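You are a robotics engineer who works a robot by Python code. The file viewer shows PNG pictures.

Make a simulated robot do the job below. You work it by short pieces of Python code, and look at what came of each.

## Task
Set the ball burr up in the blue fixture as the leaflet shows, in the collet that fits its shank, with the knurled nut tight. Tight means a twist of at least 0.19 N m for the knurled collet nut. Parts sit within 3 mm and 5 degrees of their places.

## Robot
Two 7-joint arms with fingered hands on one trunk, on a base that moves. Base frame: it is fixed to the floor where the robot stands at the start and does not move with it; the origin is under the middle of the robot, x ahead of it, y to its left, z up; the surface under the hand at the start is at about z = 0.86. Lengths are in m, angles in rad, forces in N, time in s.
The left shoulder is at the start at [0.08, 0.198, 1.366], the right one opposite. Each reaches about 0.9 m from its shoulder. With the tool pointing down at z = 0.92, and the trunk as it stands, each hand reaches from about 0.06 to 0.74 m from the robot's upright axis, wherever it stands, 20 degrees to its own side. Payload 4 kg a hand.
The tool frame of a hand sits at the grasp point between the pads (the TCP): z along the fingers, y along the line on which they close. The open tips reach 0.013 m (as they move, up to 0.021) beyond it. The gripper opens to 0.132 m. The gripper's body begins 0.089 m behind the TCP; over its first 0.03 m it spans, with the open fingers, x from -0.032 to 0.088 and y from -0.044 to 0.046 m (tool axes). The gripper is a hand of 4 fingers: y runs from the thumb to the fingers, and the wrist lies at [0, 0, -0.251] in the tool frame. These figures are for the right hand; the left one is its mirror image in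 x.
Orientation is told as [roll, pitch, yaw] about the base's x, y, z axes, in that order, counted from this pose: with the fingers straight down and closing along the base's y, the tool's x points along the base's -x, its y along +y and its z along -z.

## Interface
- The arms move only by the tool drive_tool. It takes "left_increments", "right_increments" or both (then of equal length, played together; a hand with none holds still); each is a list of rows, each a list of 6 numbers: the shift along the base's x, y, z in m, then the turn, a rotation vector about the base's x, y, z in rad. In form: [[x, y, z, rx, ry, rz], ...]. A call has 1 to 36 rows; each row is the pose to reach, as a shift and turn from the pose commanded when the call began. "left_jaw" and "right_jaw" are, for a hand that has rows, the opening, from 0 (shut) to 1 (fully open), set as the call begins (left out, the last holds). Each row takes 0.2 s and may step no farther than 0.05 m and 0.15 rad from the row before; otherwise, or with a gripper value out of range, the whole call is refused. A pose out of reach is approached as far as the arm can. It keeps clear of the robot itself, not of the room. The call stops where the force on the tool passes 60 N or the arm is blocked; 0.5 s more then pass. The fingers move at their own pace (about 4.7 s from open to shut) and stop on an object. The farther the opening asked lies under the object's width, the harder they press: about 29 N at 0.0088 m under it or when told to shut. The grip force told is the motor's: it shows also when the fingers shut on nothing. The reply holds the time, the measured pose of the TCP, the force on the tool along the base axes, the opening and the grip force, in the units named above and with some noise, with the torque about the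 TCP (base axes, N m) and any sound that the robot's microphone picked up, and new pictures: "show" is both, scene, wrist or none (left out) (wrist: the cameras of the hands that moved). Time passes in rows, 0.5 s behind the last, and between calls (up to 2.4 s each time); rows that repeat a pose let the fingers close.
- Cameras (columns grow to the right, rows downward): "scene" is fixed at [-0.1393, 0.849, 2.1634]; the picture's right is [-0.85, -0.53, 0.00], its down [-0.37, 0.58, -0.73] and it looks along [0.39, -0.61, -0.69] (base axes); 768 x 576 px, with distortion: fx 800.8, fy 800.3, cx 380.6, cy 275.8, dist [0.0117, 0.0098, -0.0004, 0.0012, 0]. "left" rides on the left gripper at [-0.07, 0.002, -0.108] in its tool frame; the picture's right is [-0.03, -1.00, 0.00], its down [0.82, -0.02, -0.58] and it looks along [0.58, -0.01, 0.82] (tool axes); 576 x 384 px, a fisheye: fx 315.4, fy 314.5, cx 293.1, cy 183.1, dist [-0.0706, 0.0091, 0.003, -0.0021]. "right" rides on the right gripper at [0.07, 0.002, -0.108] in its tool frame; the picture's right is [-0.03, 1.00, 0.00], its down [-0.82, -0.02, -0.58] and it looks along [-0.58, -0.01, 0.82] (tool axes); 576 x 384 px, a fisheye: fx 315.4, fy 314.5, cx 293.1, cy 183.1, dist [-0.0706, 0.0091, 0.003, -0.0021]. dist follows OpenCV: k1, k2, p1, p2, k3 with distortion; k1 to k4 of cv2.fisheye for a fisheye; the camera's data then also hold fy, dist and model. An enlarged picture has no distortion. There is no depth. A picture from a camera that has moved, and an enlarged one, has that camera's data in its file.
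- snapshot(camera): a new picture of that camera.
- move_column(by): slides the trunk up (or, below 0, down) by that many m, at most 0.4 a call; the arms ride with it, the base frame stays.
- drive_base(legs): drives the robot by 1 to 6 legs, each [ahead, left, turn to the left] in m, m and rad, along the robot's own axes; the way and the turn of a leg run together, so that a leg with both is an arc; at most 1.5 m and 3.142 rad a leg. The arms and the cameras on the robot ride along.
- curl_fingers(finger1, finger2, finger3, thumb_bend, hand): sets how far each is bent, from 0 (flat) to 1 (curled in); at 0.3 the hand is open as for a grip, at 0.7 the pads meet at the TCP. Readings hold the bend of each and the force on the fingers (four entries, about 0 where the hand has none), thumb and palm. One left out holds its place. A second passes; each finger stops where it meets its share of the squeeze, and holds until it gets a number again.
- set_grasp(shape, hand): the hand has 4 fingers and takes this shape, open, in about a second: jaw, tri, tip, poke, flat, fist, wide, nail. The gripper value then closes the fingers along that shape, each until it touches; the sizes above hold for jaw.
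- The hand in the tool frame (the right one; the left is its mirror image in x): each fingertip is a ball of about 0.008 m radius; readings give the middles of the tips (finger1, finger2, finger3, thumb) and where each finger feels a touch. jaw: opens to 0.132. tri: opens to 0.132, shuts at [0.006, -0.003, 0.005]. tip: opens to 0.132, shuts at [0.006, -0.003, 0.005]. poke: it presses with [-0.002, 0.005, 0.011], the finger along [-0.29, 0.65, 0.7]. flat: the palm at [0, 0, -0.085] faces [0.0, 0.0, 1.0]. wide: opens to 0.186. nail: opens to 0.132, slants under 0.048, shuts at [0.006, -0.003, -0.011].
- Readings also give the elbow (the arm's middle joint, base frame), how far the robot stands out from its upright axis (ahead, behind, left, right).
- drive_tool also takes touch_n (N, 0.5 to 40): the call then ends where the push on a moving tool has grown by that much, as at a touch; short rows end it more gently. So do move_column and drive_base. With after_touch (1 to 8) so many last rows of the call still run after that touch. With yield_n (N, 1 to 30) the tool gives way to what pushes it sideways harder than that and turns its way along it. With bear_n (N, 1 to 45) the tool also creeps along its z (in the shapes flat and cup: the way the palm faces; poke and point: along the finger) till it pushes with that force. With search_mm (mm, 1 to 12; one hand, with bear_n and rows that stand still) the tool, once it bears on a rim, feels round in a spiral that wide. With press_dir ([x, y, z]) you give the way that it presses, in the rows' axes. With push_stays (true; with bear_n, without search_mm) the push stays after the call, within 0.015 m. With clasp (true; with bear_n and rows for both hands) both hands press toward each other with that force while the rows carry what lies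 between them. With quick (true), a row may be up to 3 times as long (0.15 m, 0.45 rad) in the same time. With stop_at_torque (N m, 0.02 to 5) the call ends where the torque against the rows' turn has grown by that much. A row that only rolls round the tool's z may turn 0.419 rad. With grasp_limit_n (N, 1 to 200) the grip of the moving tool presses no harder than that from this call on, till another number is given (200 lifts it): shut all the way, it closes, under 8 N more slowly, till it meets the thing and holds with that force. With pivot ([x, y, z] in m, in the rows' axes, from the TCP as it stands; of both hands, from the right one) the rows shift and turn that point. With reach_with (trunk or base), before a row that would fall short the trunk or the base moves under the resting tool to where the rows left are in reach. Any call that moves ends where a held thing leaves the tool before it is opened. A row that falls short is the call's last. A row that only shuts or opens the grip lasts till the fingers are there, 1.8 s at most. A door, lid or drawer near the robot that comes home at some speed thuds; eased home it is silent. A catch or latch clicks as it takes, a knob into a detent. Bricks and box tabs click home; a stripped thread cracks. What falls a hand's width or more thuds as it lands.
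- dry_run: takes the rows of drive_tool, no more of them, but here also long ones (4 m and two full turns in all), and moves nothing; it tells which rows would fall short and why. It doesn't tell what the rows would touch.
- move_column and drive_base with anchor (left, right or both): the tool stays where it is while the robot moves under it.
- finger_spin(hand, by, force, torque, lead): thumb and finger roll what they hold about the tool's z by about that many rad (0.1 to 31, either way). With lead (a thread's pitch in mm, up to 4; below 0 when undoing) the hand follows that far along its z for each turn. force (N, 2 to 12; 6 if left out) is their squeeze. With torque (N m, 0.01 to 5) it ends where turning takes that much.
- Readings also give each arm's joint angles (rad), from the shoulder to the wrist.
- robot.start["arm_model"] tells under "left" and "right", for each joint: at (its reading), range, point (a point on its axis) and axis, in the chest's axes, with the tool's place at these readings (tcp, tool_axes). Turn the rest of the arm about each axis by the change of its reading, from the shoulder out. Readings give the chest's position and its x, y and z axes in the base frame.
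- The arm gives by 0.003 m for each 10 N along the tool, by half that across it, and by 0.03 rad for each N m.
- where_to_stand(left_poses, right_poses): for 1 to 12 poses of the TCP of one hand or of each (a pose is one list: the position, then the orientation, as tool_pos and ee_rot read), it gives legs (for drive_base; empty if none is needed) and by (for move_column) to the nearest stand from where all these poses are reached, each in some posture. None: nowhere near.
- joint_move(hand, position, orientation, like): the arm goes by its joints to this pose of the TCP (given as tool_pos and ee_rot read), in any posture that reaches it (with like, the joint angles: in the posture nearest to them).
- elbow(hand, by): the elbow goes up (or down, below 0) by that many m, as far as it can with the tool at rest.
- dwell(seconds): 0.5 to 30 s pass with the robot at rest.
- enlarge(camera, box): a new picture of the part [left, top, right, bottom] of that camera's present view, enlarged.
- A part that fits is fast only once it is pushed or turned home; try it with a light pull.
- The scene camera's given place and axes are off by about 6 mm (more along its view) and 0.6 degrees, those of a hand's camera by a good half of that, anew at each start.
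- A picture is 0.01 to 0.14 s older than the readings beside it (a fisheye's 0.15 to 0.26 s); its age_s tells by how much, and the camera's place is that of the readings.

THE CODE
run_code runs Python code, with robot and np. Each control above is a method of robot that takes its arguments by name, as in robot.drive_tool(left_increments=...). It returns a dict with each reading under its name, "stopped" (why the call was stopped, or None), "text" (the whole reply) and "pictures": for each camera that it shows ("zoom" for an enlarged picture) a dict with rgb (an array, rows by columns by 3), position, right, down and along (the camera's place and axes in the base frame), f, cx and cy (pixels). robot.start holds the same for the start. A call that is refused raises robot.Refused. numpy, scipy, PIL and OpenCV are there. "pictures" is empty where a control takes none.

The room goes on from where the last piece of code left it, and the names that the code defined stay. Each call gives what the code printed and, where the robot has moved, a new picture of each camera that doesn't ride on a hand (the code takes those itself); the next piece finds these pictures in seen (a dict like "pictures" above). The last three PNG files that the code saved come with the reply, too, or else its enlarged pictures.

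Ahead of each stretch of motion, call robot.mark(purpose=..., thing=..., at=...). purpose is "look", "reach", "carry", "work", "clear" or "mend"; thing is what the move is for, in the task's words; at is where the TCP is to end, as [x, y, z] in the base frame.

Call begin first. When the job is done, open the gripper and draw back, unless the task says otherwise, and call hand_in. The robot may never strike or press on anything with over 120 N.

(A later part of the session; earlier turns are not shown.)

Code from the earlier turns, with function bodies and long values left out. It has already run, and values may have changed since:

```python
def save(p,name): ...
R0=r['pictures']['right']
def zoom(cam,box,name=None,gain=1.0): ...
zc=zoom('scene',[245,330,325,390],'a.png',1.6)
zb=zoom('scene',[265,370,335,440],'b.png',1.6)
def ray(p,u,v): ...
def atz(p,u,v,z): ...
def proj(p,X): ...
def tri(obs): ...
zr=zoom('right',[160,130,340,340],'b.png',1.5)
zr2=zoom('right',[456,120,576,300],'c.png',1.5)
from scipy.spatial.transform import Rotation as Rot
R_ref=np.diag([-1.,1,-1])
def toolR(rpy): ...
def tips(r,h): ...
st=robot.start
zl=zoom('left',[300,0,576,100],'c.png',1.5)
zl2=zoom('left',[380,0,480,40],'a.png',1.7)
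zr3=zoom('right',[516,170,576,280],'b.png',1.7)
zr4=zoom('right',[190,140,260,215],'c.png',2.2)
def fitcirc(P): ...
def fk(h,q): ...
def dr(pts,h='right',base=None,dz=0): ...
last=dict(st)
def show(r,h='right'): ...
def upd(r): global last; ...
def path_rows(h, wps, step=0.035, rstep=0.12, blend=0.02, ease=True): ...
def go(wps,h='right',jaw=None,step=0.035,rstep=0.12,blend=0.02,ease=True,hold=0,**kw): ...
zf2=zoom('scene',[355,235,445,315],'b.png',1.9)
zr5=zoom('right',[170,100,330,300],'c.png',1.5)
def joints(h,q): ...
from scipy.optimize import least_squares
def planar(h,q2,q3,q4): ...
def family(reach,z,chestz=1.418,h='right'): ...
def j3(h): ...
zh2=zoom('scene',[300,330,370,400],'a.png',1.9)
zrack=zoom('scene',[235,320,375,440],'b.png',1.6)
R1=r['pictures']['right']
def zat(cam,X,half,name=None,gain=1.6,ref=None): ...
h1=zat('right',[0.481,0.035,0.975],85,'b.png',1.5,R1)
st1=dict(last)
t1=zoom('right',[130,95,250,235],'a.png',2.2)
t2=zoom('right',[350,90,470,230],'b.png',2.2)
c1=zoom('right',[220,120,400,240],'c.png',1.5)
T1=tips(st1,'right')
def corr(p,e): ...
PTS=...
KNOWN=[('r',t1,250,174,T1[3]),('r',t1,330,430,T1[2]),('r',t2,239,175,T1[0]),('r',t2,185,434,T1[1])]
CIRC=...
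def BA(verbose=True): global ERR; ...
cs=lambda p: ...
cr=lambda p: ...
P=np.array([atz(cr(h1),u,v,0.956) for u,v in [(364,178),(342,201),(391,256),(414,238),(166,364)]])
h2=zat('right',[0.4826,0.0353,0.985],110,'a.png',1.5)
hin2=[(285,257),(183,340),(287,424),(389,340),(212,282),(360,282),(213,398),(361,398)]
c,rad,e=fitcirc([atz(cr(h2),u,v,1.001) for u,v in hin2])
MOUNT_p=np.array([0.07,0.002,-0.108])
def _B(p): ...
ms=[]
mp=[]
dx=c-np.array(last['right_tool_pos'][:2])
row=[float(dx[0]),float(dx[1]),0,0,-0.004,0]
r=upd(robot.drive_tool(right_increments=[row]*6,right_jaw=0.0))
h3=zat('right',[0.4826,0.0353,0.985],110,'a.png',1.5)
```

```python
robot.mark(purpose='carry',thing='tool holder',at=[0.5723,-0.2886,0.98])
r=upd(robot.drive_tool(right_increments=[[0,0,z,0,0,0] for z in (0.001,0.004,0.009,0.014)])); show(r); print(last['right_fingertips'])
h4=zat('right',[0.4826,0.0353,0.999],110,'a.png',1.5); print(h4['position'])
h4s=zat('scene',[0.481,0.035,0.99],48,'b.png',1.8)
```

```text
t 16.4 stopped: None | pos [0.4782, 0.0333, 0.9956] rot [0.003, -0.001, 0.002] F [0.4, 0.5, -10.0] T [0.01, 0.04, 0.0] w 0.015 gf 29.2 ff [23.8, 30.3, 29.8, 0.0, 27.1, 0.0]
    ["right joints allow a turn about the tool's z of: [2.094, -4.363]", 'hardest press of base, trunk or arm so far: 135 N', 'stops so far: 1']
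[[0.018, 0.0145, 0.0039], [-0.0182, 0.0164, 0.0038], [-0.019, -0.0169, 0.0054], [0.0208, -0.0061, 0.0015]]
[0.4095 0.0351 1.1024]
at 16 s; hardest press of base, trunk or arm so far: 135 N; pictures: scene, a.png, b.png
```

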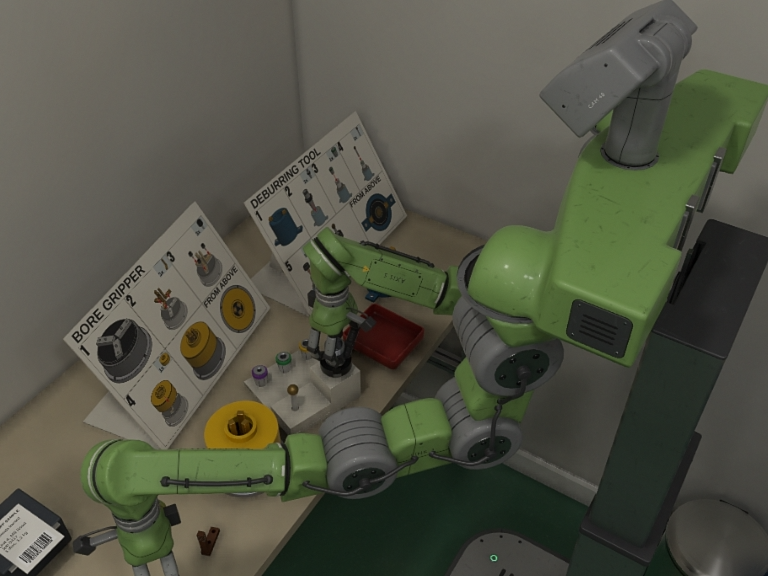

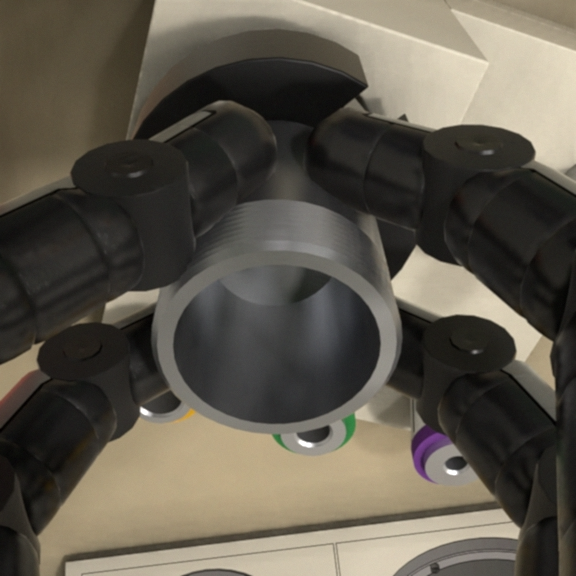

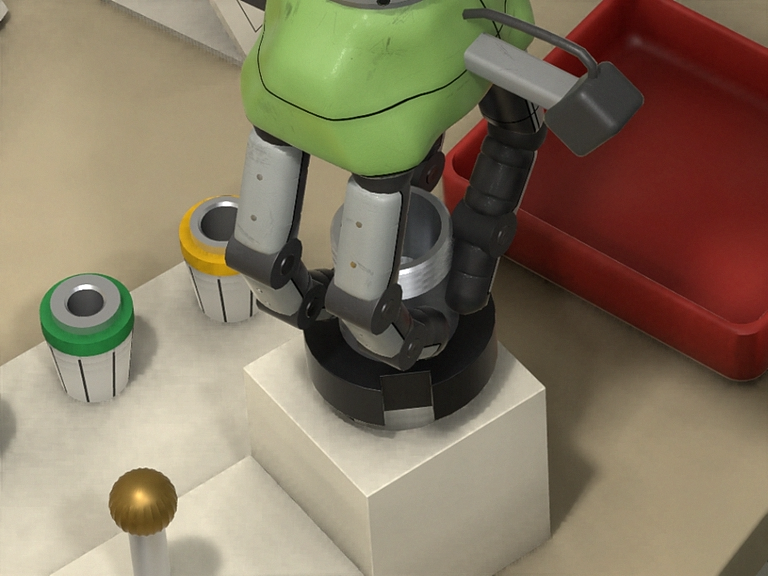

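```python
ft0=np.array(last['right_fingertips'])
print(fitcirc([atz(cr(h4),u,v,1.0152) for u,v in [(276,264),(174,343),(278,424),(379,343)]]))
print(fitcirc([atz(cr(h4),u,v,0.9702) for u,v in [(368,87),(280,58),(200,78),(150,122),(416,230)]]))
h4b=zat('right',[0.4826,0.0353,0.999],110,'a.png',1.5)
print('change between pictures',np.abs(h4b['rgb'].astype(float)-h4['rgb']).mean())
r=upd(robot.drive_tool(right_increments=[[0.001*z/0.04,0.001*z/0.04,z,0,0,0] for z in (0.006,0.017,0.03,0.04)])); show(r); print(last['right_fingertips'])
if np.abs(np.array(last['right_fingertips'])-ft0).max()<0.003 and r['stopped'] is None:
    r=upd(robot.drive_tool(right_increments=[[0.001*z/0.04,0,z,0,0,0] for z in (0.008,0.02,0.032,0.04)])); show(r); print(last['right_fingertips'],last['right_joint angles'])
P=np.array(last['right_tool_pos'])
h5=zat('right',P+[0,0,0.003],110,'a.png',1.5); print(h5['position'])
h5s=zat('scene',P-[0,0,0.06],48,'b.png',1.8)
```

```text
(array([0.4817, 0.0342]), np.float64(0.015812298720037945), np.float64(7.44267409267429e-05))
(array([0.4808, 0.0345]), np.float64(0.029715786565672246), np.float64(5.203943946820883e-05))
change between pictures 9.196012771669238
t 17.6 stopped: None | pos [0.4805, 0.0361, 1.033] rot [0.003, 0.001, 0.0] F [0.1, 0.5, -10.2] T [0.01, 0.0, 0.01] w 0.015 gf 29.3 ff [24.0, 30.5, 29.6, 0.0, 27.2, 0.0]
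    ["right joints allow a turn about the tool's z of: [2.094, -4.363]", 'hardest press of base, trunk or arm so far: 135 N', 'stops so far: 1']
[[0.018, 0.0145, 0.0039], [-0.0182, 0.0164, 0.0038], [-0.0178, -0.0171, 0.0048], [0.0208, -0.0061, 0.0015]]
t 18.7 stopped: None | pos [0.4806, 0.0347, 1.0733] rot [0.003, 0.001, 0.0] F [-1.2, 0.0, -11.0] T [0.02, 0.06, -0.01] w 0.015 gf 29.0 ff [24.0, 30.8, 29.7, 0.0, 27.4, 0.0]
    ["right joints allow a turn about the tool's z of: [2.094, -4.189]", 'hardest press of base, trunk or arm so far: 135 N', 'stops so far: 1']
[[0.018, 0.0145, 0.0039], [-0.0182, 0.0164, 0.0038], [-0.0183, -0.017, 0.0044], [0.0208, -0.0061, 0.0015]] [-0.524, 0.035, 1.072, 0.949, 1.874, 2.833, 0.827]
[0.4106 0.0366 1.1805]
at 19 s; hardest press of base, trunk or arm so far: 135 N; pictures: scene, a.png, b.png
```

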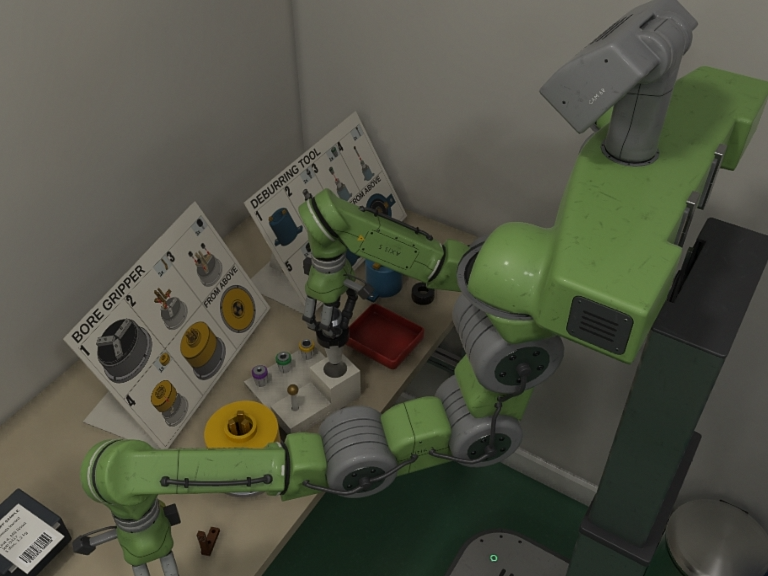

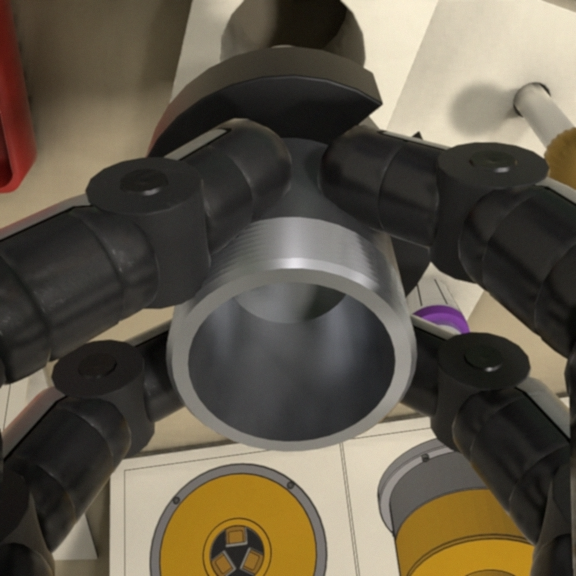

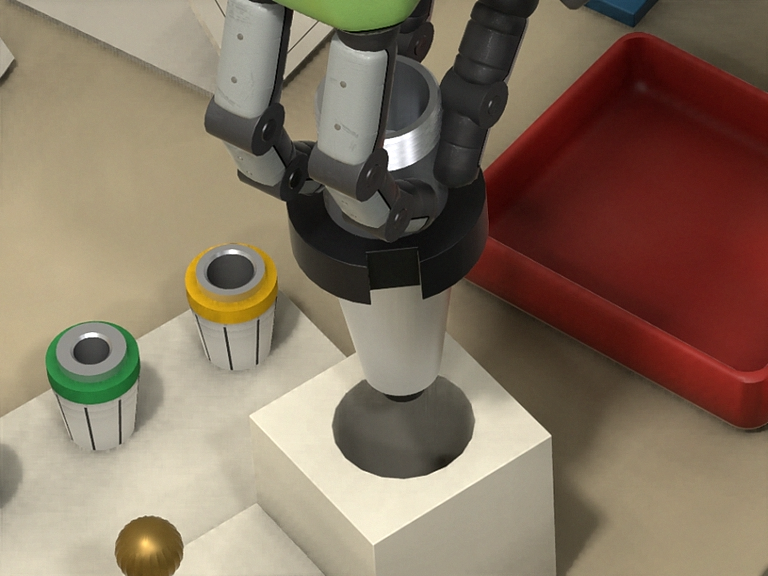

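```python
for zt in (1.091,1.093): print(zt,fitcirc([atz(cr(h5),u,v,zt) for u,v in [(290,281),(188,361),(292,442),(395,361)]]))
zfl=1.047
print('flange',fitcirc([atz(cs(h5s),u,v,zfl) for u,v in [(288,210),(487,205),(369,268),(420,263),(310,246),(465,240)]]))
a,b=atz(cs(h5s),367,252,zfl),atz(cs(h5s),419,247,zfl); print(np.degrees(np.arctan2(*(a-b)[[1,0]]))+90)
print('hole',atz(cs(h5s),403,424,0.939))
for z in (0.96,0.965,0.97): print(z,fitcirc([atz(cs(h5s),u,v,z) for u,v in [(364,373),(374,388),(402,396),(429,387),(439,368)]]))
wp=[[0.4806,0.0347,1.088,0],[0.55,-0.13,1.088,-0.36],[0.5705,-0.2875,1.085,-0.717]]
print(robot.dry_run(right_increments=path_rows('right',wp,step=0.03,blend=[0.008,0.08]))['text'].split('\n')[0])
r=go(wp,step=0.03,blend=[0.008,0.08],hold=1); print(j3('right'),last['right_joint angles'],last['right_fingertips'])
P=np.array(last['right_tool_pos'])
h6=zoom('right',[170,0,410,240],'a.png',1.5); print(h6['position'])
h6s=zat('scene',P-[0,0,0.085],42,'b.png',1.8)
```

```text
1.091 (array([0.4845, 0.0356]), np.float64(0.0163303934875384), np.float64(3.786359496185748e-05))
1.093 (array([0.4828, 0.0356]), np.float64(0.015966373720648897), np.float64(3.7019579964773586e-05))
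flange (array([0.485 , 0.0326]), np.float64(0.031829844412923906), np.float64(0.0001861968246258324))
129.58379217407924
hole [0.4824 0.0356 0.939 ]
0.96 (array([0.4858, 0.0301]), np.float64(0.012351287158775544), np.float64(0.0001107493232790359))
0.965 (array([0.4832, 0.0335]), np.float64(0.012299836680104878), np.float64(0.00011028798628470307))
0.97 (array([0.4806, 0.0369]), np.float64(0.012248386201449826), np.float64(0.00010982664929037093))
every row is in reach
t 22.5 stopped: None | pos [0.573, -0.287, 1.0852] rot [0.0, -0.004, -0.713] F [0.0, -0.6, -10.7] T [-0.02, 0.01, 0.02] w 0.015 gf 28.7 ff [24.3, 31.3, 29.9, 0.0, 28.0, 0.0]
    ["right joints allow a turn about the tool's z of: [2.094, -4.363]", 'hardest press of base, trunk or arm so far: 135 N', 'stops so far: 1']
[ 0.1167 -0.2042 -0.1631] [0.182, 0.232, 0.937, 0.873, 1.923, 2.775, 0.887] [[0.018, 0.0145, 0.0039], [-0.0182, 0.0164, 0.0038], [-0.0178, -0.017, 0.005], [0.0208, -0.0061, 0.0015]]
[ 0.5205 -0.2392  1.1926]
at 23 s; hardest press of base, trunk or arm so far: 135 N; pictures: scene, a.png, b.png
```

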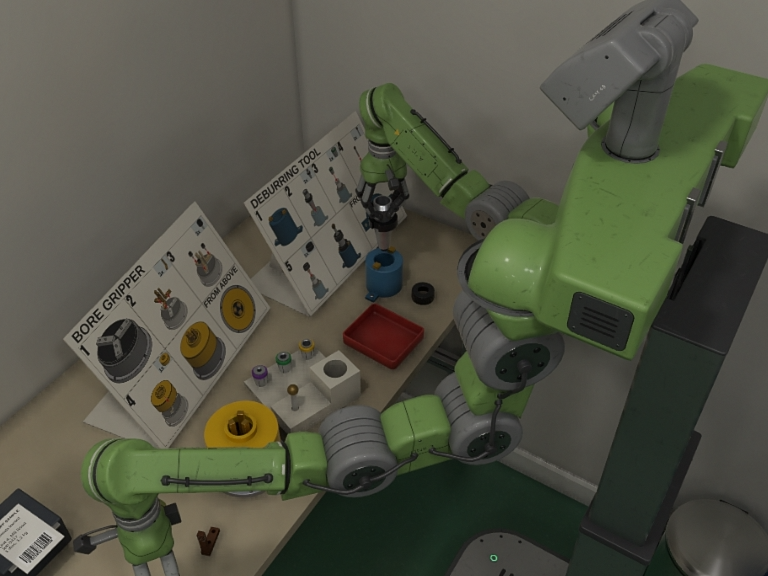

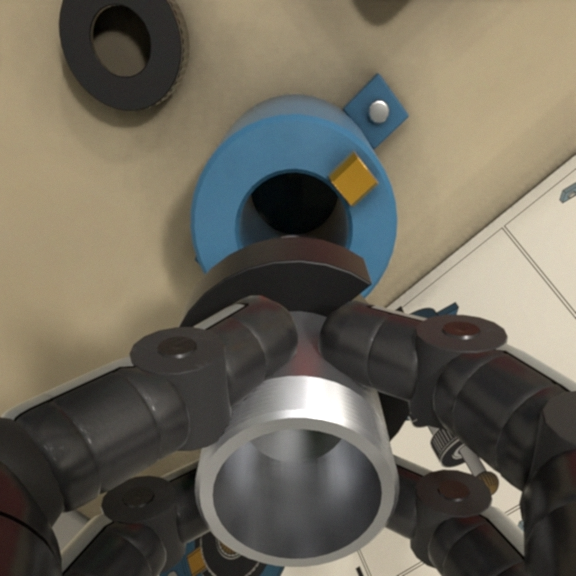

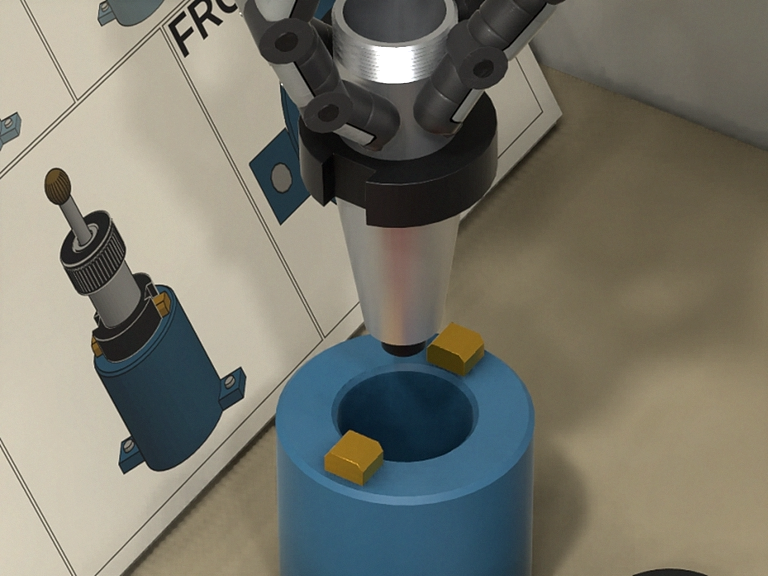

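```python
PTS['k1'].append(('r',h6,356,182)); PTS['bolt'].append(('r',h6,379,111))
CIRC['fixo'][1].append(('r',h6,[(293,169),(235,222),(353,226),(250,187)]))
CIRC['fixR']=([0.572,-0.288,0.937,0.043],[('r',h6,[(192,215),(398,222),(294,114),(220,147),(385,272),(200,258)]),('s',h6s,[(275,414),(535,414),(405,505),(310,477),(500,476)]),('r',zr5,[(191,430),(409,430),(300,508),(300,362)])])
CIRC['nutin'][1].append(('r',h6,[(113,5),(91,35),(130,76),(152,48)]))
BA()
Zt=last['right_tool_pos'][2]+0.0195
ch=fitcirc([atz(cr(h6),u,v,Zt) for u,v in [(298,429),(213,492),(298,557),(382,492)]]); print('holder top',ch)
cf=fitcirc([atz(cr(h6),u,v,0.937) for u,v in CIRC['fixR'][1][0][2]]); print('fixture',cf)
print('flange s',fitcirc([atz(cs(h6s),u,v,Zt-0.061) for u,v in [(301,168),(497,158),(322,203),(367,222),(400,226),(460,213)]]))
a,b=atz(cs(h6s),322,203,Zt-0.061),atz(cs(h6s),367,222,Zt-0.061); print('slot dir',np.degrees(np.arctan2(*(a-b)[[1,0]]))+90,a,b)
print(atz(cr(h6),371,283,Zt-0.045))
```

```text
A [0.5281 0.0602 0.9374] [0.8, 1.0, 0.3, 0.3]
B [0.4608 0.0839 0.9392] [0.3, 2.6, 1.7]
C [0.4388 0.0142 0.9378] [0.5, 0.6, 0.4, 0.4]
D [ 0.5044 -0.0083  0.938 ] [1.0, 0.5, 0.4]
Cb [0.4385 0.0148 0.8588] [0.3, 0.8, 0.4, 0.9]
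sl1 [0.4733 0.0591 0.9553] [0.0, 0.0]
sl2 [0.4615 0.0482 0.9547] [0.3, 0.2, 0.4]
purple [0.6258 0.1009 0.9076] [0.3, 0.7, 1.0, 1.8]
green [0.6063 0.0464 0.9079] [0.5, 0.7, 1.2, 1.3]
yellow [ 0.5892 -0.009   0.9058] [0.3, 0.9, 1.1]
k1 [ 0.5725 -0.2558  0.9451] [0.9, 0.3, 0.5, 0.9]
k2 [ 0.5732 -0.3196  0.9441] [0.4, 0.1, 0.3]
bolt [ 0.5719 -0.2328  0.8686] [0.2, 0.4, 0.7, 0.9]
known [1.0, 0.7, 0.5, 0.3]
hin [0.4839 0.0353 0.9976 0.0162] rms mm 0.37
fixo [ 0.5724 -0.2871  0.9371  0.0245] rms mm 0.55
nutin [ 0.4751 -0.2985  0.8817  0.013 ] rms mm 0.36
nutout [ 0.4756 -0.2991  0.8807  0.0257] rms mm 0.34
fixR [ 0.5724 -0.2865  0.9354  0.0427] rms mm 0.32
{'s': array([-0.0022,  0.0027,  0.0062, -0.0018, -0.0026, -0.0044]), 'r': array([0.0001, 0.0002, 0.0008, 0.0058, 0.0047, 0.0005]), 'l': array([ 0.0023, -0.0037,  0.0029, -0.004 ,  0.0026,  0.0027])}
holder top (array([ 0.575 , -0.2881]), np.float64(0.015713541950450206), np.float64(0.00016834377738158046))
fixture (array([ 0.5719, -0.2856]), np.float64(0.04223976026986504), np.float64(0.00015997089343778805))
flange s (array([ 0.5747, -0.2857]), np.float64(0.031171217669675566), np.float64(0.00016437795048023022))
slot dir 89.44203281995944 [ 0.5843 -0.2558  1.0437] [ 0.5675 -0.2557  1.0437]
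[ 0.5675 -0.2586  1.0597]
at 23 s; hardest press of base, trunk or arm so far: 135 N; pictures: none, as the robot has not moved
```

```python
P=np.array(last['right_tool_pos'])
r=go([[P[0]-0.0025,P[1]+0.001,P[2]-0.089,last['right_ee_rot'][2]+0.005]],step=0.022)
P=np.array(last['right_tool_pos'])
h7=zoom('right',[210,30,380,200],'a.png',1.8); print(h7['position'])
h7s=zat('scene',[0.5724,-0.2865,0.962],36,'b.png',2.2)
```

```text
t 24.4 stopped: None | pos [0.5675, -0.286, 0.9968] rot [-0.002, -0.003, -0.717] F [0.4, 0.0, -10.5] T [0.0, 0.0, 0.0] w 0.015 gf 29.1 ff [24.4, 31.7, 30.0, 0.0, 28.2, 0.0]
    ["right joints allow a turn about the tool's z of: [1.92, -4.363]", 'hardest press of base, trunk or arm so far: 135 N', 'stops so far: 1']
[ 0.5169 -0.2386  1.1042]
at 24 s; hardest press of base, trunk or arm so far: 135 N; pictures: scene, a.png, b.png
```

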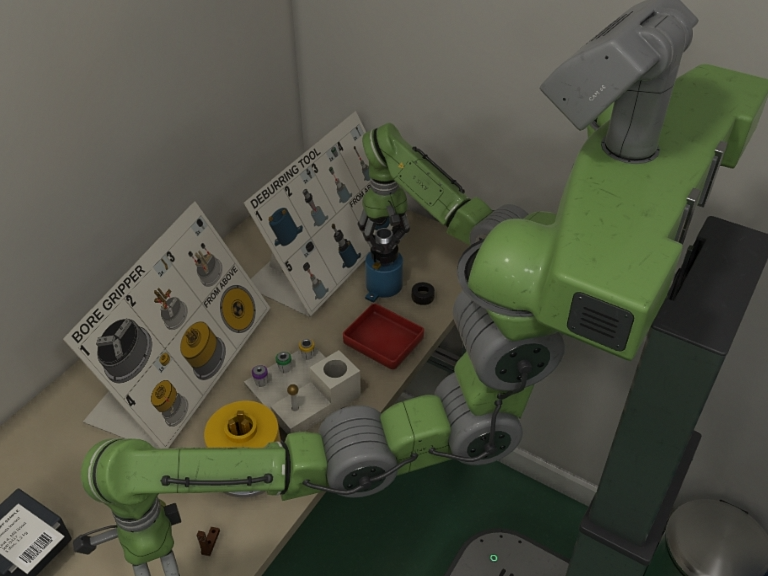

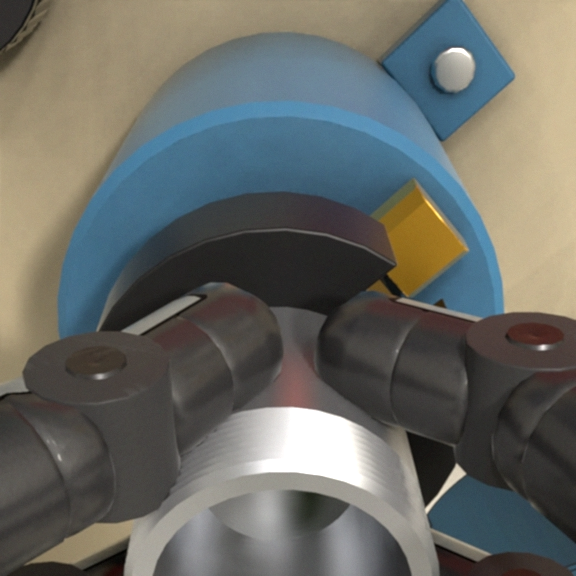

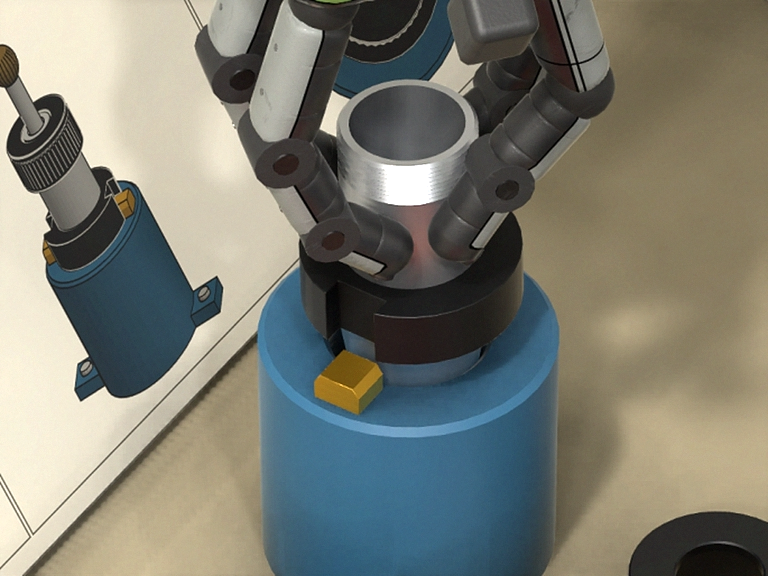

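```python
Zt=last['right_tool_pos'][2]+0.0185
print('fix r',fitcirc([atz(cr(h7),u,v,0.9354) for u,v in [(59,300),(503,305),(285,101),(130,165),(440,168),(80,230)]]))
print('flange r',fitcirc([atz(cr(h7),u,v,Zt-0.045) for u,v in [(398,264),(285,230),(180,254),(118,310),(456,450)]]))
print('flange s',fitcirc([atz(cs(h7s),u,v,Zt-0.061) for u,v in [(302,300),(523,295),(327,343),(375,360),(415,365),(480,348)]]))
print('fix s',fitcirc([atz(cs(h7s),u,v,0.9354) for u,v in [(258,335),(560,335),(410,437),(300,407),(520,404)]]))
a,b=atz(cs(h7s),327,343,Zt-0.061),atz(cs(h7s),375,360,Zt-0.061); print('slot',a,b,(a+b)/2)
a,b=atz(cs(h7s),315,397,0.937),atz(cs(h7s),359,414,0.937); print('key',a,b,(a+b)/2)
print('slot r',atz(cr(h7),398,264,Zt-0.045),atz(cr(h7),383,224,Zt-0.061),atz(cr(h7),442,299,Zt-0.061),'key r',atz(cr(h7),414,181,0.944),atz(cr(h7),469,250,0.944))
```

```text
fix r (array([ 0.5733, -0.2889]), np.float64(0.042624772647150394), np.float64(0.0003350565100480843))
flange r (array([ 0.571 , -0.2874]), np.float64(0.030109839006685724), np.float64(0.0001490860863492369))
flange s (array([ 0.5707, -0.2849]), np.float64(0.0313051886812545), np.float64(0.0005128211017773792))
fix s (array([ 0.5723, -0.2865]), np.float64(0.04275161315414053), np.float64(0.00018108836752099764))
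slot [ 0.5784 -0.2535  0.9543] [ 0.5634 -0.2548  0.9543] [ 0.5709 -0.2542  0.9543]
key [ 0.5795 -0.2488  0.937 ] [ 0.5653 -0.2495  0.937 ] [ 0.5724 -0.2492  0.937 ]
slot r [ 0.5642 -0.2578  0.9703] [ 0.5631 -0.2578  0.9543] [ 0.5796 -0.2583  0.9543] key r [ 0.5641 -0.2508  0.944 ] [ 0.5798 -0.2509  0.944 ]
at 24 s; hardest press of base, trunk or arm so far: 135 N; pictures: none, as the robot has not moved
```

```python
rows=[[0.0015,-0.0013,-z,0,0,0] for z in np.arange(0.002,0.0221,0.002)]
r=upd(robot.drive_tool(right_increments=rows,touch_n=11)); show(r); print(last['right_fingertips'])
h8=zoom('right',[210,30,380,200],'a.png',1.8); print(h8['position'])
h8s=zat('scene',[0.5724,-0.2865,0.962],36,'b.png',2.2)
```

```text
t 27.2 stopped: stopped in row 11 (right hand): the force on the tool changed by as much as was asked; the commanded pose now lies on the row's line, as far along as the tool got | pos [0.5689, -0.2878, 0.9823] rot [0.004, -0.006, -0.705] F [0.0, 0.1, -8.1] T [0.03, -0.08, 0.08] w 0.0151 gf 29.1 ff [27.9, 32.8, 33.0, 0.0, 29.3, 0.1]
    ["right joints allow a turn about the tool's z of: [1.92, -4.538]", 'hardest press of base, trunk or arm so far: 135 N', 'stops so far: 1', "stopped in row 11 (right hand): the force on the tool changed by as much as was asked; the commanded pose now lies on the row's line, as far along as the tool got"]
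[[0.0179, 0.0122, 0.0041], [-0.0182, 0.0164, 0.0038], [-0.0178, -0.017, 0.005], [0.0208, -0.0061, 0.0015]]
[ 0.5169 -0.24    1.0897]
at 27 s; hardest press of base, trunk or arm so far: 135 N; pictures: scene, a.png, b.png
```

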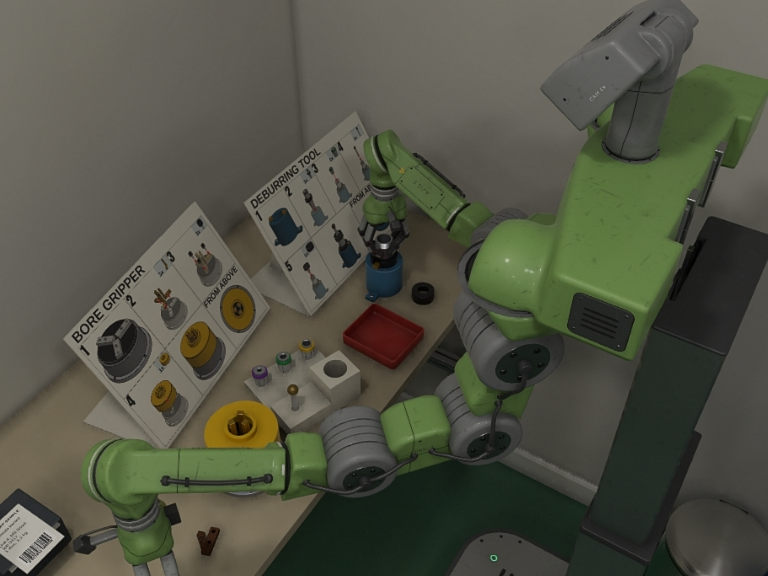

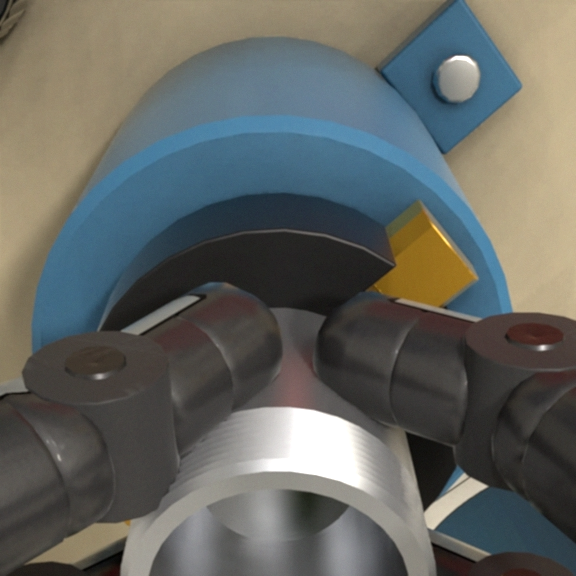

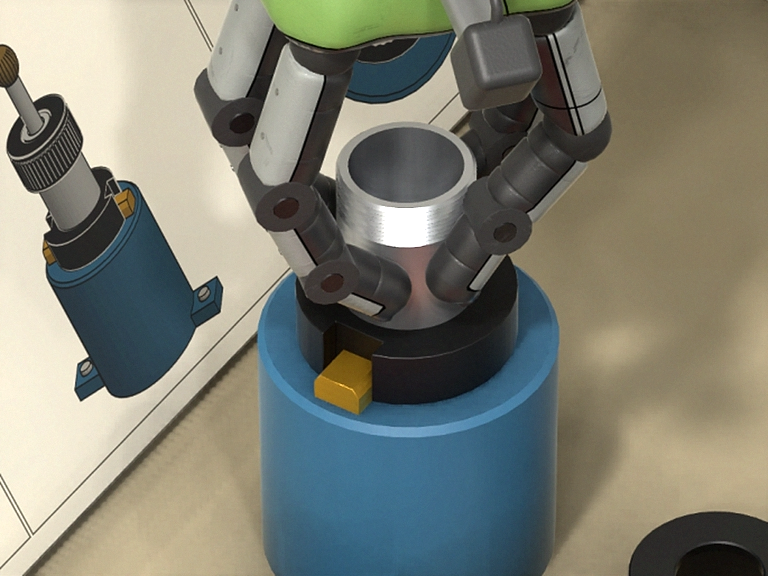

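```python
robot.mark(purpose='clear',thing='tool holder',at=[0.57,-0.288,1.035])
rows=[[0.0005,0,-0.001,0,0,0]]*6+[[0.001,0,z,0,0,0] for z in (0.008,0.025,0.042,0.053)]
r=upd(robot.drive_tool(right_increments=rows,right_jaw=0.5)); show(r); print(last['right_fingertips'])
h9=zoom('right',[210,30,380,200],'a.png',1.5); print(h9['position'])
robot.mark(purpose='reach',thing='green collet',at=[0.6063,0.046,0.906])
r=upd(robot.set_grasp(shape='tri',hand='right')); show(r); print(last['right_fingertips'])
h9s=zat('scene',[0.5724,-0.2865,0.962],36,'b.png',2.2)
r=robot.snapshot(camera='right'); save(r['pictures']['right'],'c.png')
```

```text
t 29.8 stopped: None | pos [0.5704, -0.2859, 1.0348] rot [-0.004, -0.002, -0.713] F [-0.3, 0.0, -0.1] T [0.0, 0.03, 0.0] w 0.0661 gf 0.0 ff [0.1, 0.0, 0.1, 0.1, 0.1, 0.1]
    ["right joints allow a turn about the tool's z of: [2.094, -4.363]", 'hardest press of base, trunk or arm so far: 135 N', 'stops so far: 1']
[[0.018, 0.0405, 0.005], [-0.0183, 0.0406, 0.0048], [-0.0181, -0.0412, 0.0056], [0.0181, -0.0414, 0.0057]]
[ 0.5197 -0.2392  1.1422]
t 30.7 stopped: None | pos [0.57, -0.2862, 1.0352] rot [-0.003, -0.002, -0.713] F [0.4, 0.2, 0.4] T [0.0, 0.0, 0.0] w 0.1266 gf 0.1 ff [0.1, 0.0, 0.0, 0.0, 0.0, 0.0]
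    ['hardest press of base, trunk or arm so far: 135 N', 'stops so far: 1']
[[0.0179, 0.0742, 0.005], [-0.0181, 0.0741, 0.0054], [-0.0183, -0.0733, 0.0051], [0.0181, -0.0722, 0.006]]
at 31 s; hardest press of base, trunk or arm so far: 135 N; pictures: scene, a.png, b.png, c.png
```

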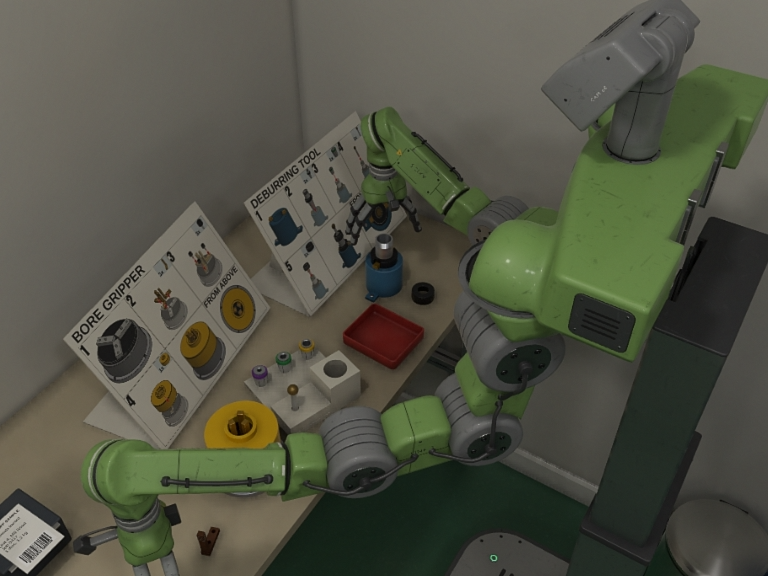

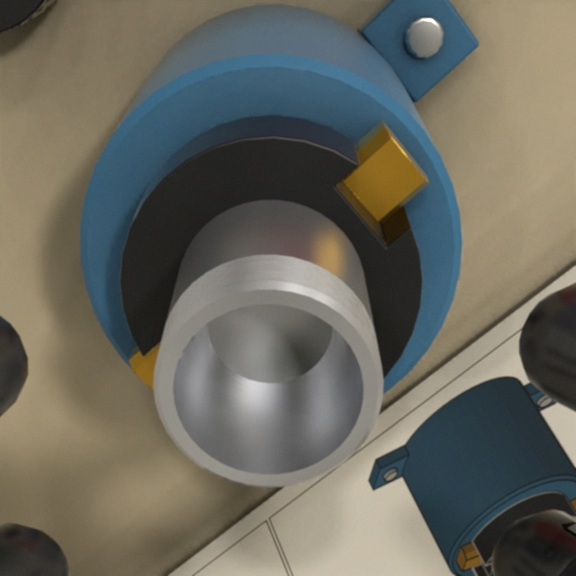

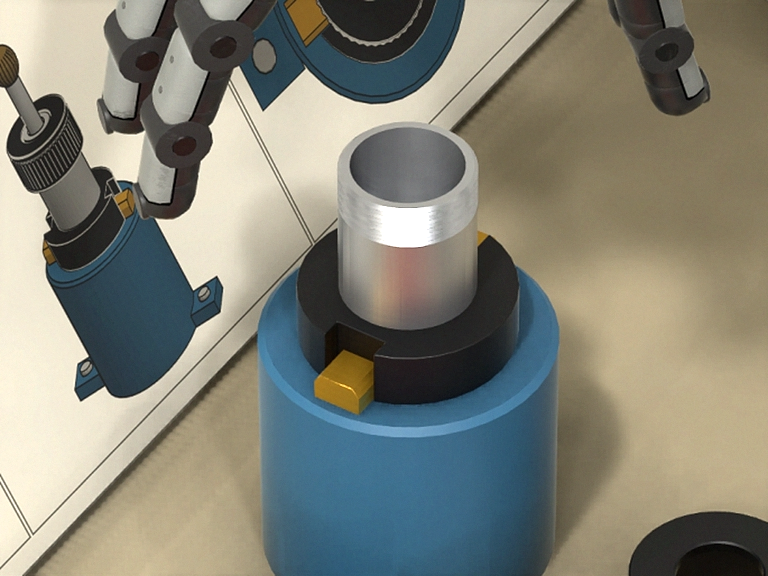

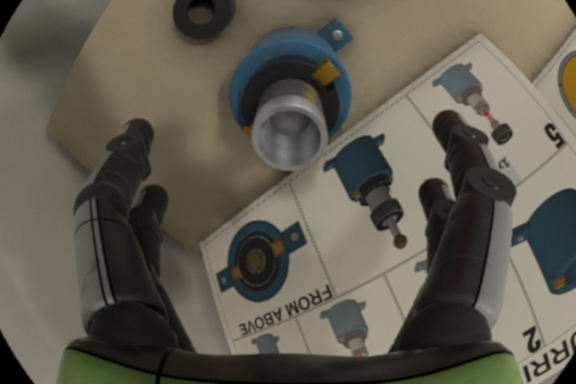

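```python
lf=zoom('right',[300,50,540,260],'a.png',1.5)
hin3=[(268,304),(173,392),(268,472),(363,390),(200,330),(337,329),(201,449),(335,448)]
hin3s=[(350,165),(407,127),(466,165),(408,203),(367,192),(449,192),(367,138),(448,138)]
CIRC['hin2']=([0.5724,-0.2865,1.0,0.016],[('r',h9,hin3),('s',h9s,hin3s)])
CIRC['fixR'][1].append(('r',h9,[(80,235),(463,235),(275,55),(140,108),(410,110),(103,325),(425,345)]))
PTS['bolt'].append(('r',h9,425,38))
BA()
wp=[[0.575,-0.15,1.03,-0.25],[0.606,0.04,0.975,0.4],[0.608,0.048,0.95,0.45]]
print(robot.dry_run(right_increments=path_rows('right',wp,blend=[0.08,0.03]))['text'].split('\n')[0])
r=go(wp,blend=[0.08,0.03],jaw=0.38,hold=1); print(j3('right'),last['right_joint angles'],last['right_fingertips'])
g1=zoom('right',[170,30,410,270],'b.png',1.5); print(g1['position']); sg1=dict(last)
g1s=zat('scene',[0.606,0.046,0.93],42,'c.png',1.8)
```

```text
A [0.528  0.0598 0.9373] [0.8, 0.9, 0.3, 0.3]
B [0.4606 0.0836 0.9391] [0.3, 2.5, 1.7]
C [0.4386 0.0138 0.9376] [0.5, 0.6, 0.3, 0.4]
D [ 0.5043 -0.0089  0.938 ] [0.9, 0.5, 0.4]
Cb [0.4384 0.0142 0.8585] [0.4, 0.8, 0.4, 0.9]
sl1 [0.473  0.0589 0.9555] [0.0, 0.0]
sl2 [0.4613 0.0479 0.9548] [0.3, 0.2, 0.5]
purple [0.6264 0.1003 0.9071] [0.3, 0.7, 0.9, 1.7]
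green [0.6067 0.0458 0.9076] [0.5, 0.7, 1.2, 1.2]
yellow [ 0.5895 -0.0099  0.9056] [0.3, 0.8, 1.1]
k1 [ 0.5719 -0.2564  0.946 ] [1.1, 0.4, 0.6, 1.4]
k2 [ 0.5725 -0.3203  0.9452] [0.5, 0.2, 0.3]
bolt [ 0.5719 -0.2341  0.8689] [0.2, 0.2, 0.5, 2.0, 1.7]
known [0.6, 0.3, 0.3, 0.3]
hin [0.4834 0.0352 0.9982 0.0162] rms mm 0.42
fixo [ 0.5718 -0.2877  0.9381  0.0246] rms mm 0.58
nutin [ 0.4744 -0.299   0.8828  0.013 ] rms mm 0.51
nutout [ 0.475  -0.2998  0.8816  0.0257] rms mm 0.3
fixR [ 0.5724 -0.2882  0.9355  0.0428] rms mm 0.94
hin2 [ 0.5745 -0.2912  0.9956  0.0163] rms mm 0.28
{'s': array([-0.0018,  0.0045,  0.0018, -0.0003, -0.0024, -0.0033]), 'r': array([ 0.0007, -0.0001,  0.0001,  0.0048,  0.0003,  0.0005]), 'l': array([ 0.0025, -0.0035,  0.003 , -0.0037,  0.003 ,  0.003 ])}
every row is in reach
t 34.2 stopped: None | pos [0.612, 0.0453, 0.9499] rot [-0.002, -0.004, 0.453] F [0.9, -0.6, 0.1] T [0.01, -0.01, -0.01] w 0.0505 gf 0.0 ff [0.0, 0.0, 0.0, 0.0, 0.0, 0.2]
    ["right joints allow a turn about the tool's z of: [2.094, -4.014]", 'hardest press of base, trunk or arm so far: 135 N', 'stops so far: 1']
[ 0.185  -0.1487 -0.1201] [-0.428, 0.77, 0.185, 0.616, 2.531, 1.901, 0.935] [[0.0177, 0.0336, 0.005], [-0.0177, 0.0332, 0.0046], [-0.0182, -0.0332, 0.0049], [0.0182, -0.0338, 0.0048]]
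[0.5485 0.0173 1.0575]
at 34 s; hardest press of base, trunk or arm so far: 135 N; pictures: scene, a.png, b.png, c.png
```

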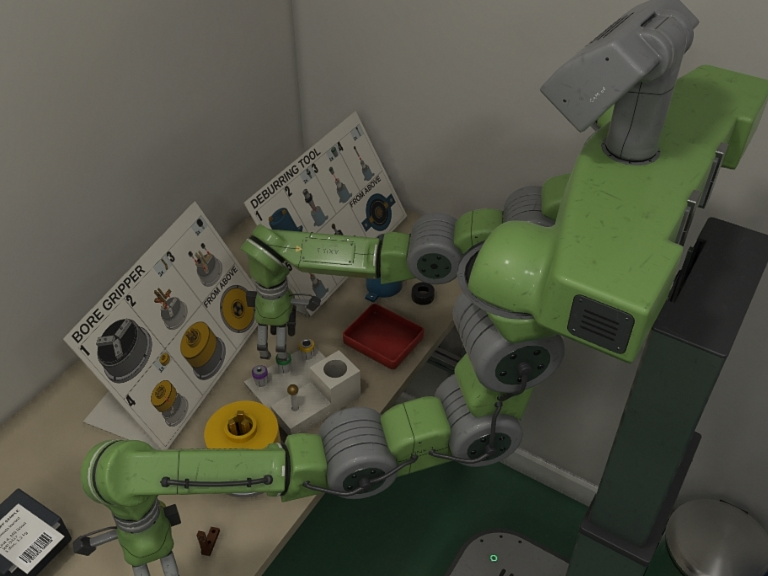

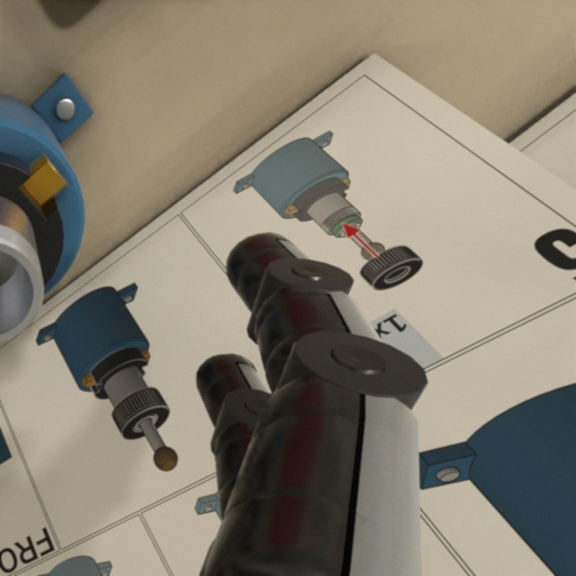

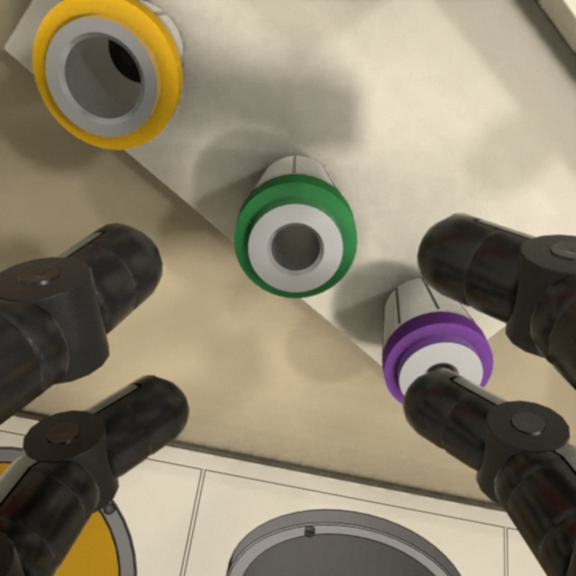

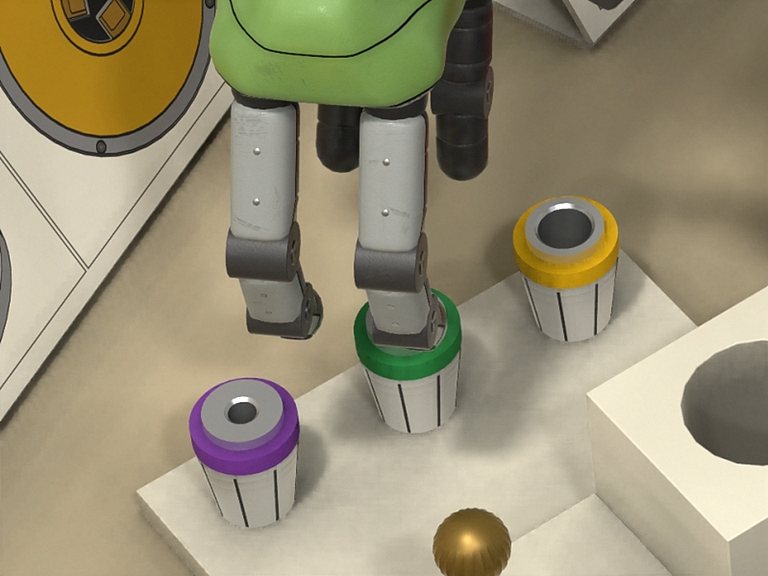

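```python
g2=zoom('right',[250,90,340,170],'a.png',1.5); print(g2['position'],g2['age_s'],g1['position'])
MOUNT_R=Rot.from_rotvec(np.mean([m.as_rotvec() for m in ms],0)).as_matrix()
def tcp_of(p):
    Rt=_B(p)@MOUNT_R.T
    return np.array(p['position'])-Rt@MOUNT_p, Rot.from_matrix(Rt@R_ref.T).as_euler('xyz')
print(tcp_of(g1),tcp_of(g2))
print('green',tri([(cs(zc),366,250),(cr(g1),296,249)]), tri([(cr(c1),268,357),(cr(g1),296,249)]))
print('yellow',tri([(cs(zc),588,124),(cr(g1),101,77)]))
for z in (0.905,0.908,0.911): print(z,fitcirc([atz(cr(g1),u,v,z) for u,v in [(247,248),(344,248),(296,204),(296,292)]]),fitcirc([atz(cs(zc),u,v,z) for u,v in [(310,250),(423,249),(366,208),(367,292)]]))
print('bore',np.linalg.norm(atz(cr(g1),272,246,0.907)-atz(cr(g1),320,246,0.907)),'shank',np.linalg.norm(atz(cs(zb),311,260,0.917)-atz(cs(zb),363,254,0.917)))
b0=zoom('right',[380,0,540,100],'b.png',1.5)
```

```text
[0.5485 0.0173 1.0575] 0.165 [0.5485 0.0173 1.0575]
(array([0.6126, 0.0461, 0.9497]), array([-0.0011, -0.0022,  0.4518])) (array([0.6126, 0.0461, 0.9497]), array([-0.0011, -0.0022,  0.4518]))
green (array([0.6083, 0.0452, 0.9069]), [0.0006, 0.0006]) (array([0.6092, 0.0455, 0.9062]), [0.0, 0.0])
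yellow (array([ 0.5902, -0.0104,  0.9052]), [0.0004, 0.0004])
0.905 (array([0.61  , 0.0457]), np.float64(0.012321887966508058), np.float64(0.00016796474299408598)) (array([0.6087, 0.0439]), np.float64(0.012005392779998477), np.float64(0.00010545441820240288))
0.908 (array([0.6088, 0.0451]), np.float64(0.012079363877996074), np.float64(0.0001646587969969568)) (array([0.6069, 0.0458]), np.float64(0.011976669528890383), np.float64(0.0001052021154423653))
0.911 (array([0.6076, 0.0446]), np.float64(0.011836839789452247), np.float64(0.00016135285099978192)) (array([0.6051, 0.0478]), np.float64(0.011947946277784314), np.float64(0.00010494981268231916))
bore 0.012163715132766513 shank 0.012221148833411405
at 34 s; hardest press of base, trunk or arm so far: 135 N; pictures: a.png, b.png
```

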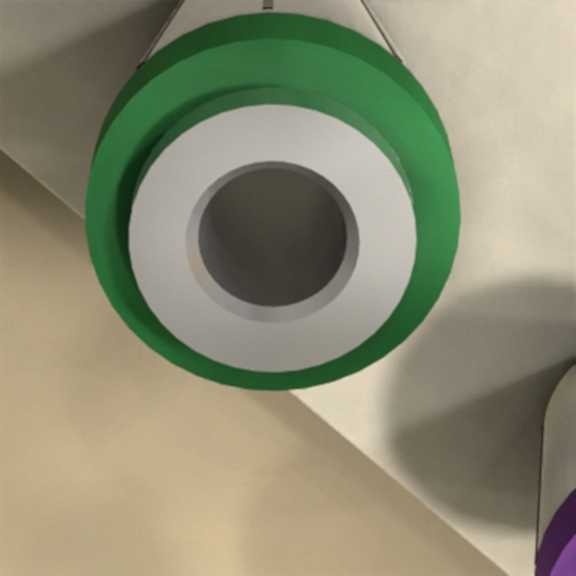

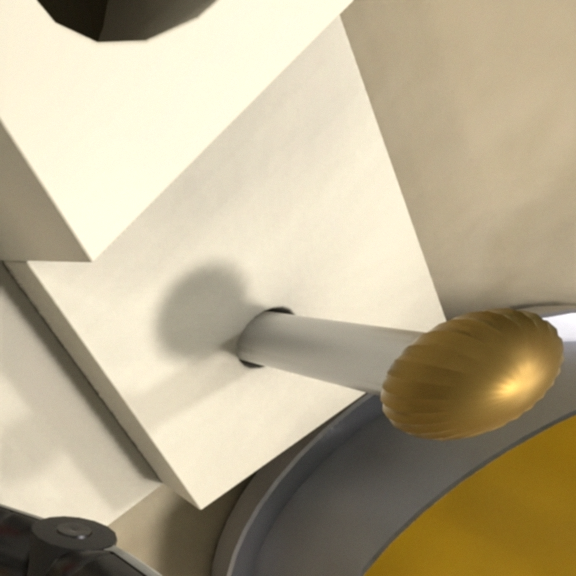

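```python
wp=[[0.6088,0.0452,0.905,0.453]]
print(robot.dry_run(right_increments=path_rows('right',wp))['text'].split('\n')[0])
r=go(wp,step=0.018,jaw=0.27,hold=1); print(last['right_joint angles'],last['right_fingertips'],last['chest position'])
g3=zoom('right',[220,90,370,240],'a.png',1.5); print(tcp_of(g3))
g3s=zat('scene',[0.606,0.046,0.905],30,'b.png',1.8)
```

```text
every row is in reach
t 35.6 stopped: None | pos [0.6068, 0.0464, 0.9034] rot [-0.002, -0.003, 0.453] F [-0.3, -0.4, 1.2] T [-0.01, -0.02, 0.01] w 0.0354 gf 0.3 ff [0.1, 0.2, 0.0, 0.0, 0.0, 0.1]
    ["right joints allow a turn about the tool's z of: [1.92, -4.014]", 'hardest press of base, trunk or arm so far: 135 N', 'stops so far: 1']
[-0.433, 0.852, 0.037, 0.531, 2.627, 1.691, 1.038] [[0.0182, 0.0249, 0.0047], [-0.0179, 0.0255, 0.0052], [-0.0175, -0.0239, 0.0049], [0.018, -0.0247, 0.0047]] [0.0047, 0.0024, 1.4281]
(array([0.6064, 0.0459, 0.903 ]), array([-0.0017, -0.0029,  0.4519]))
at 36 s; hardest press of base, trunk or arm so far: 135 N; pictures: scene, a.png, b.png
```

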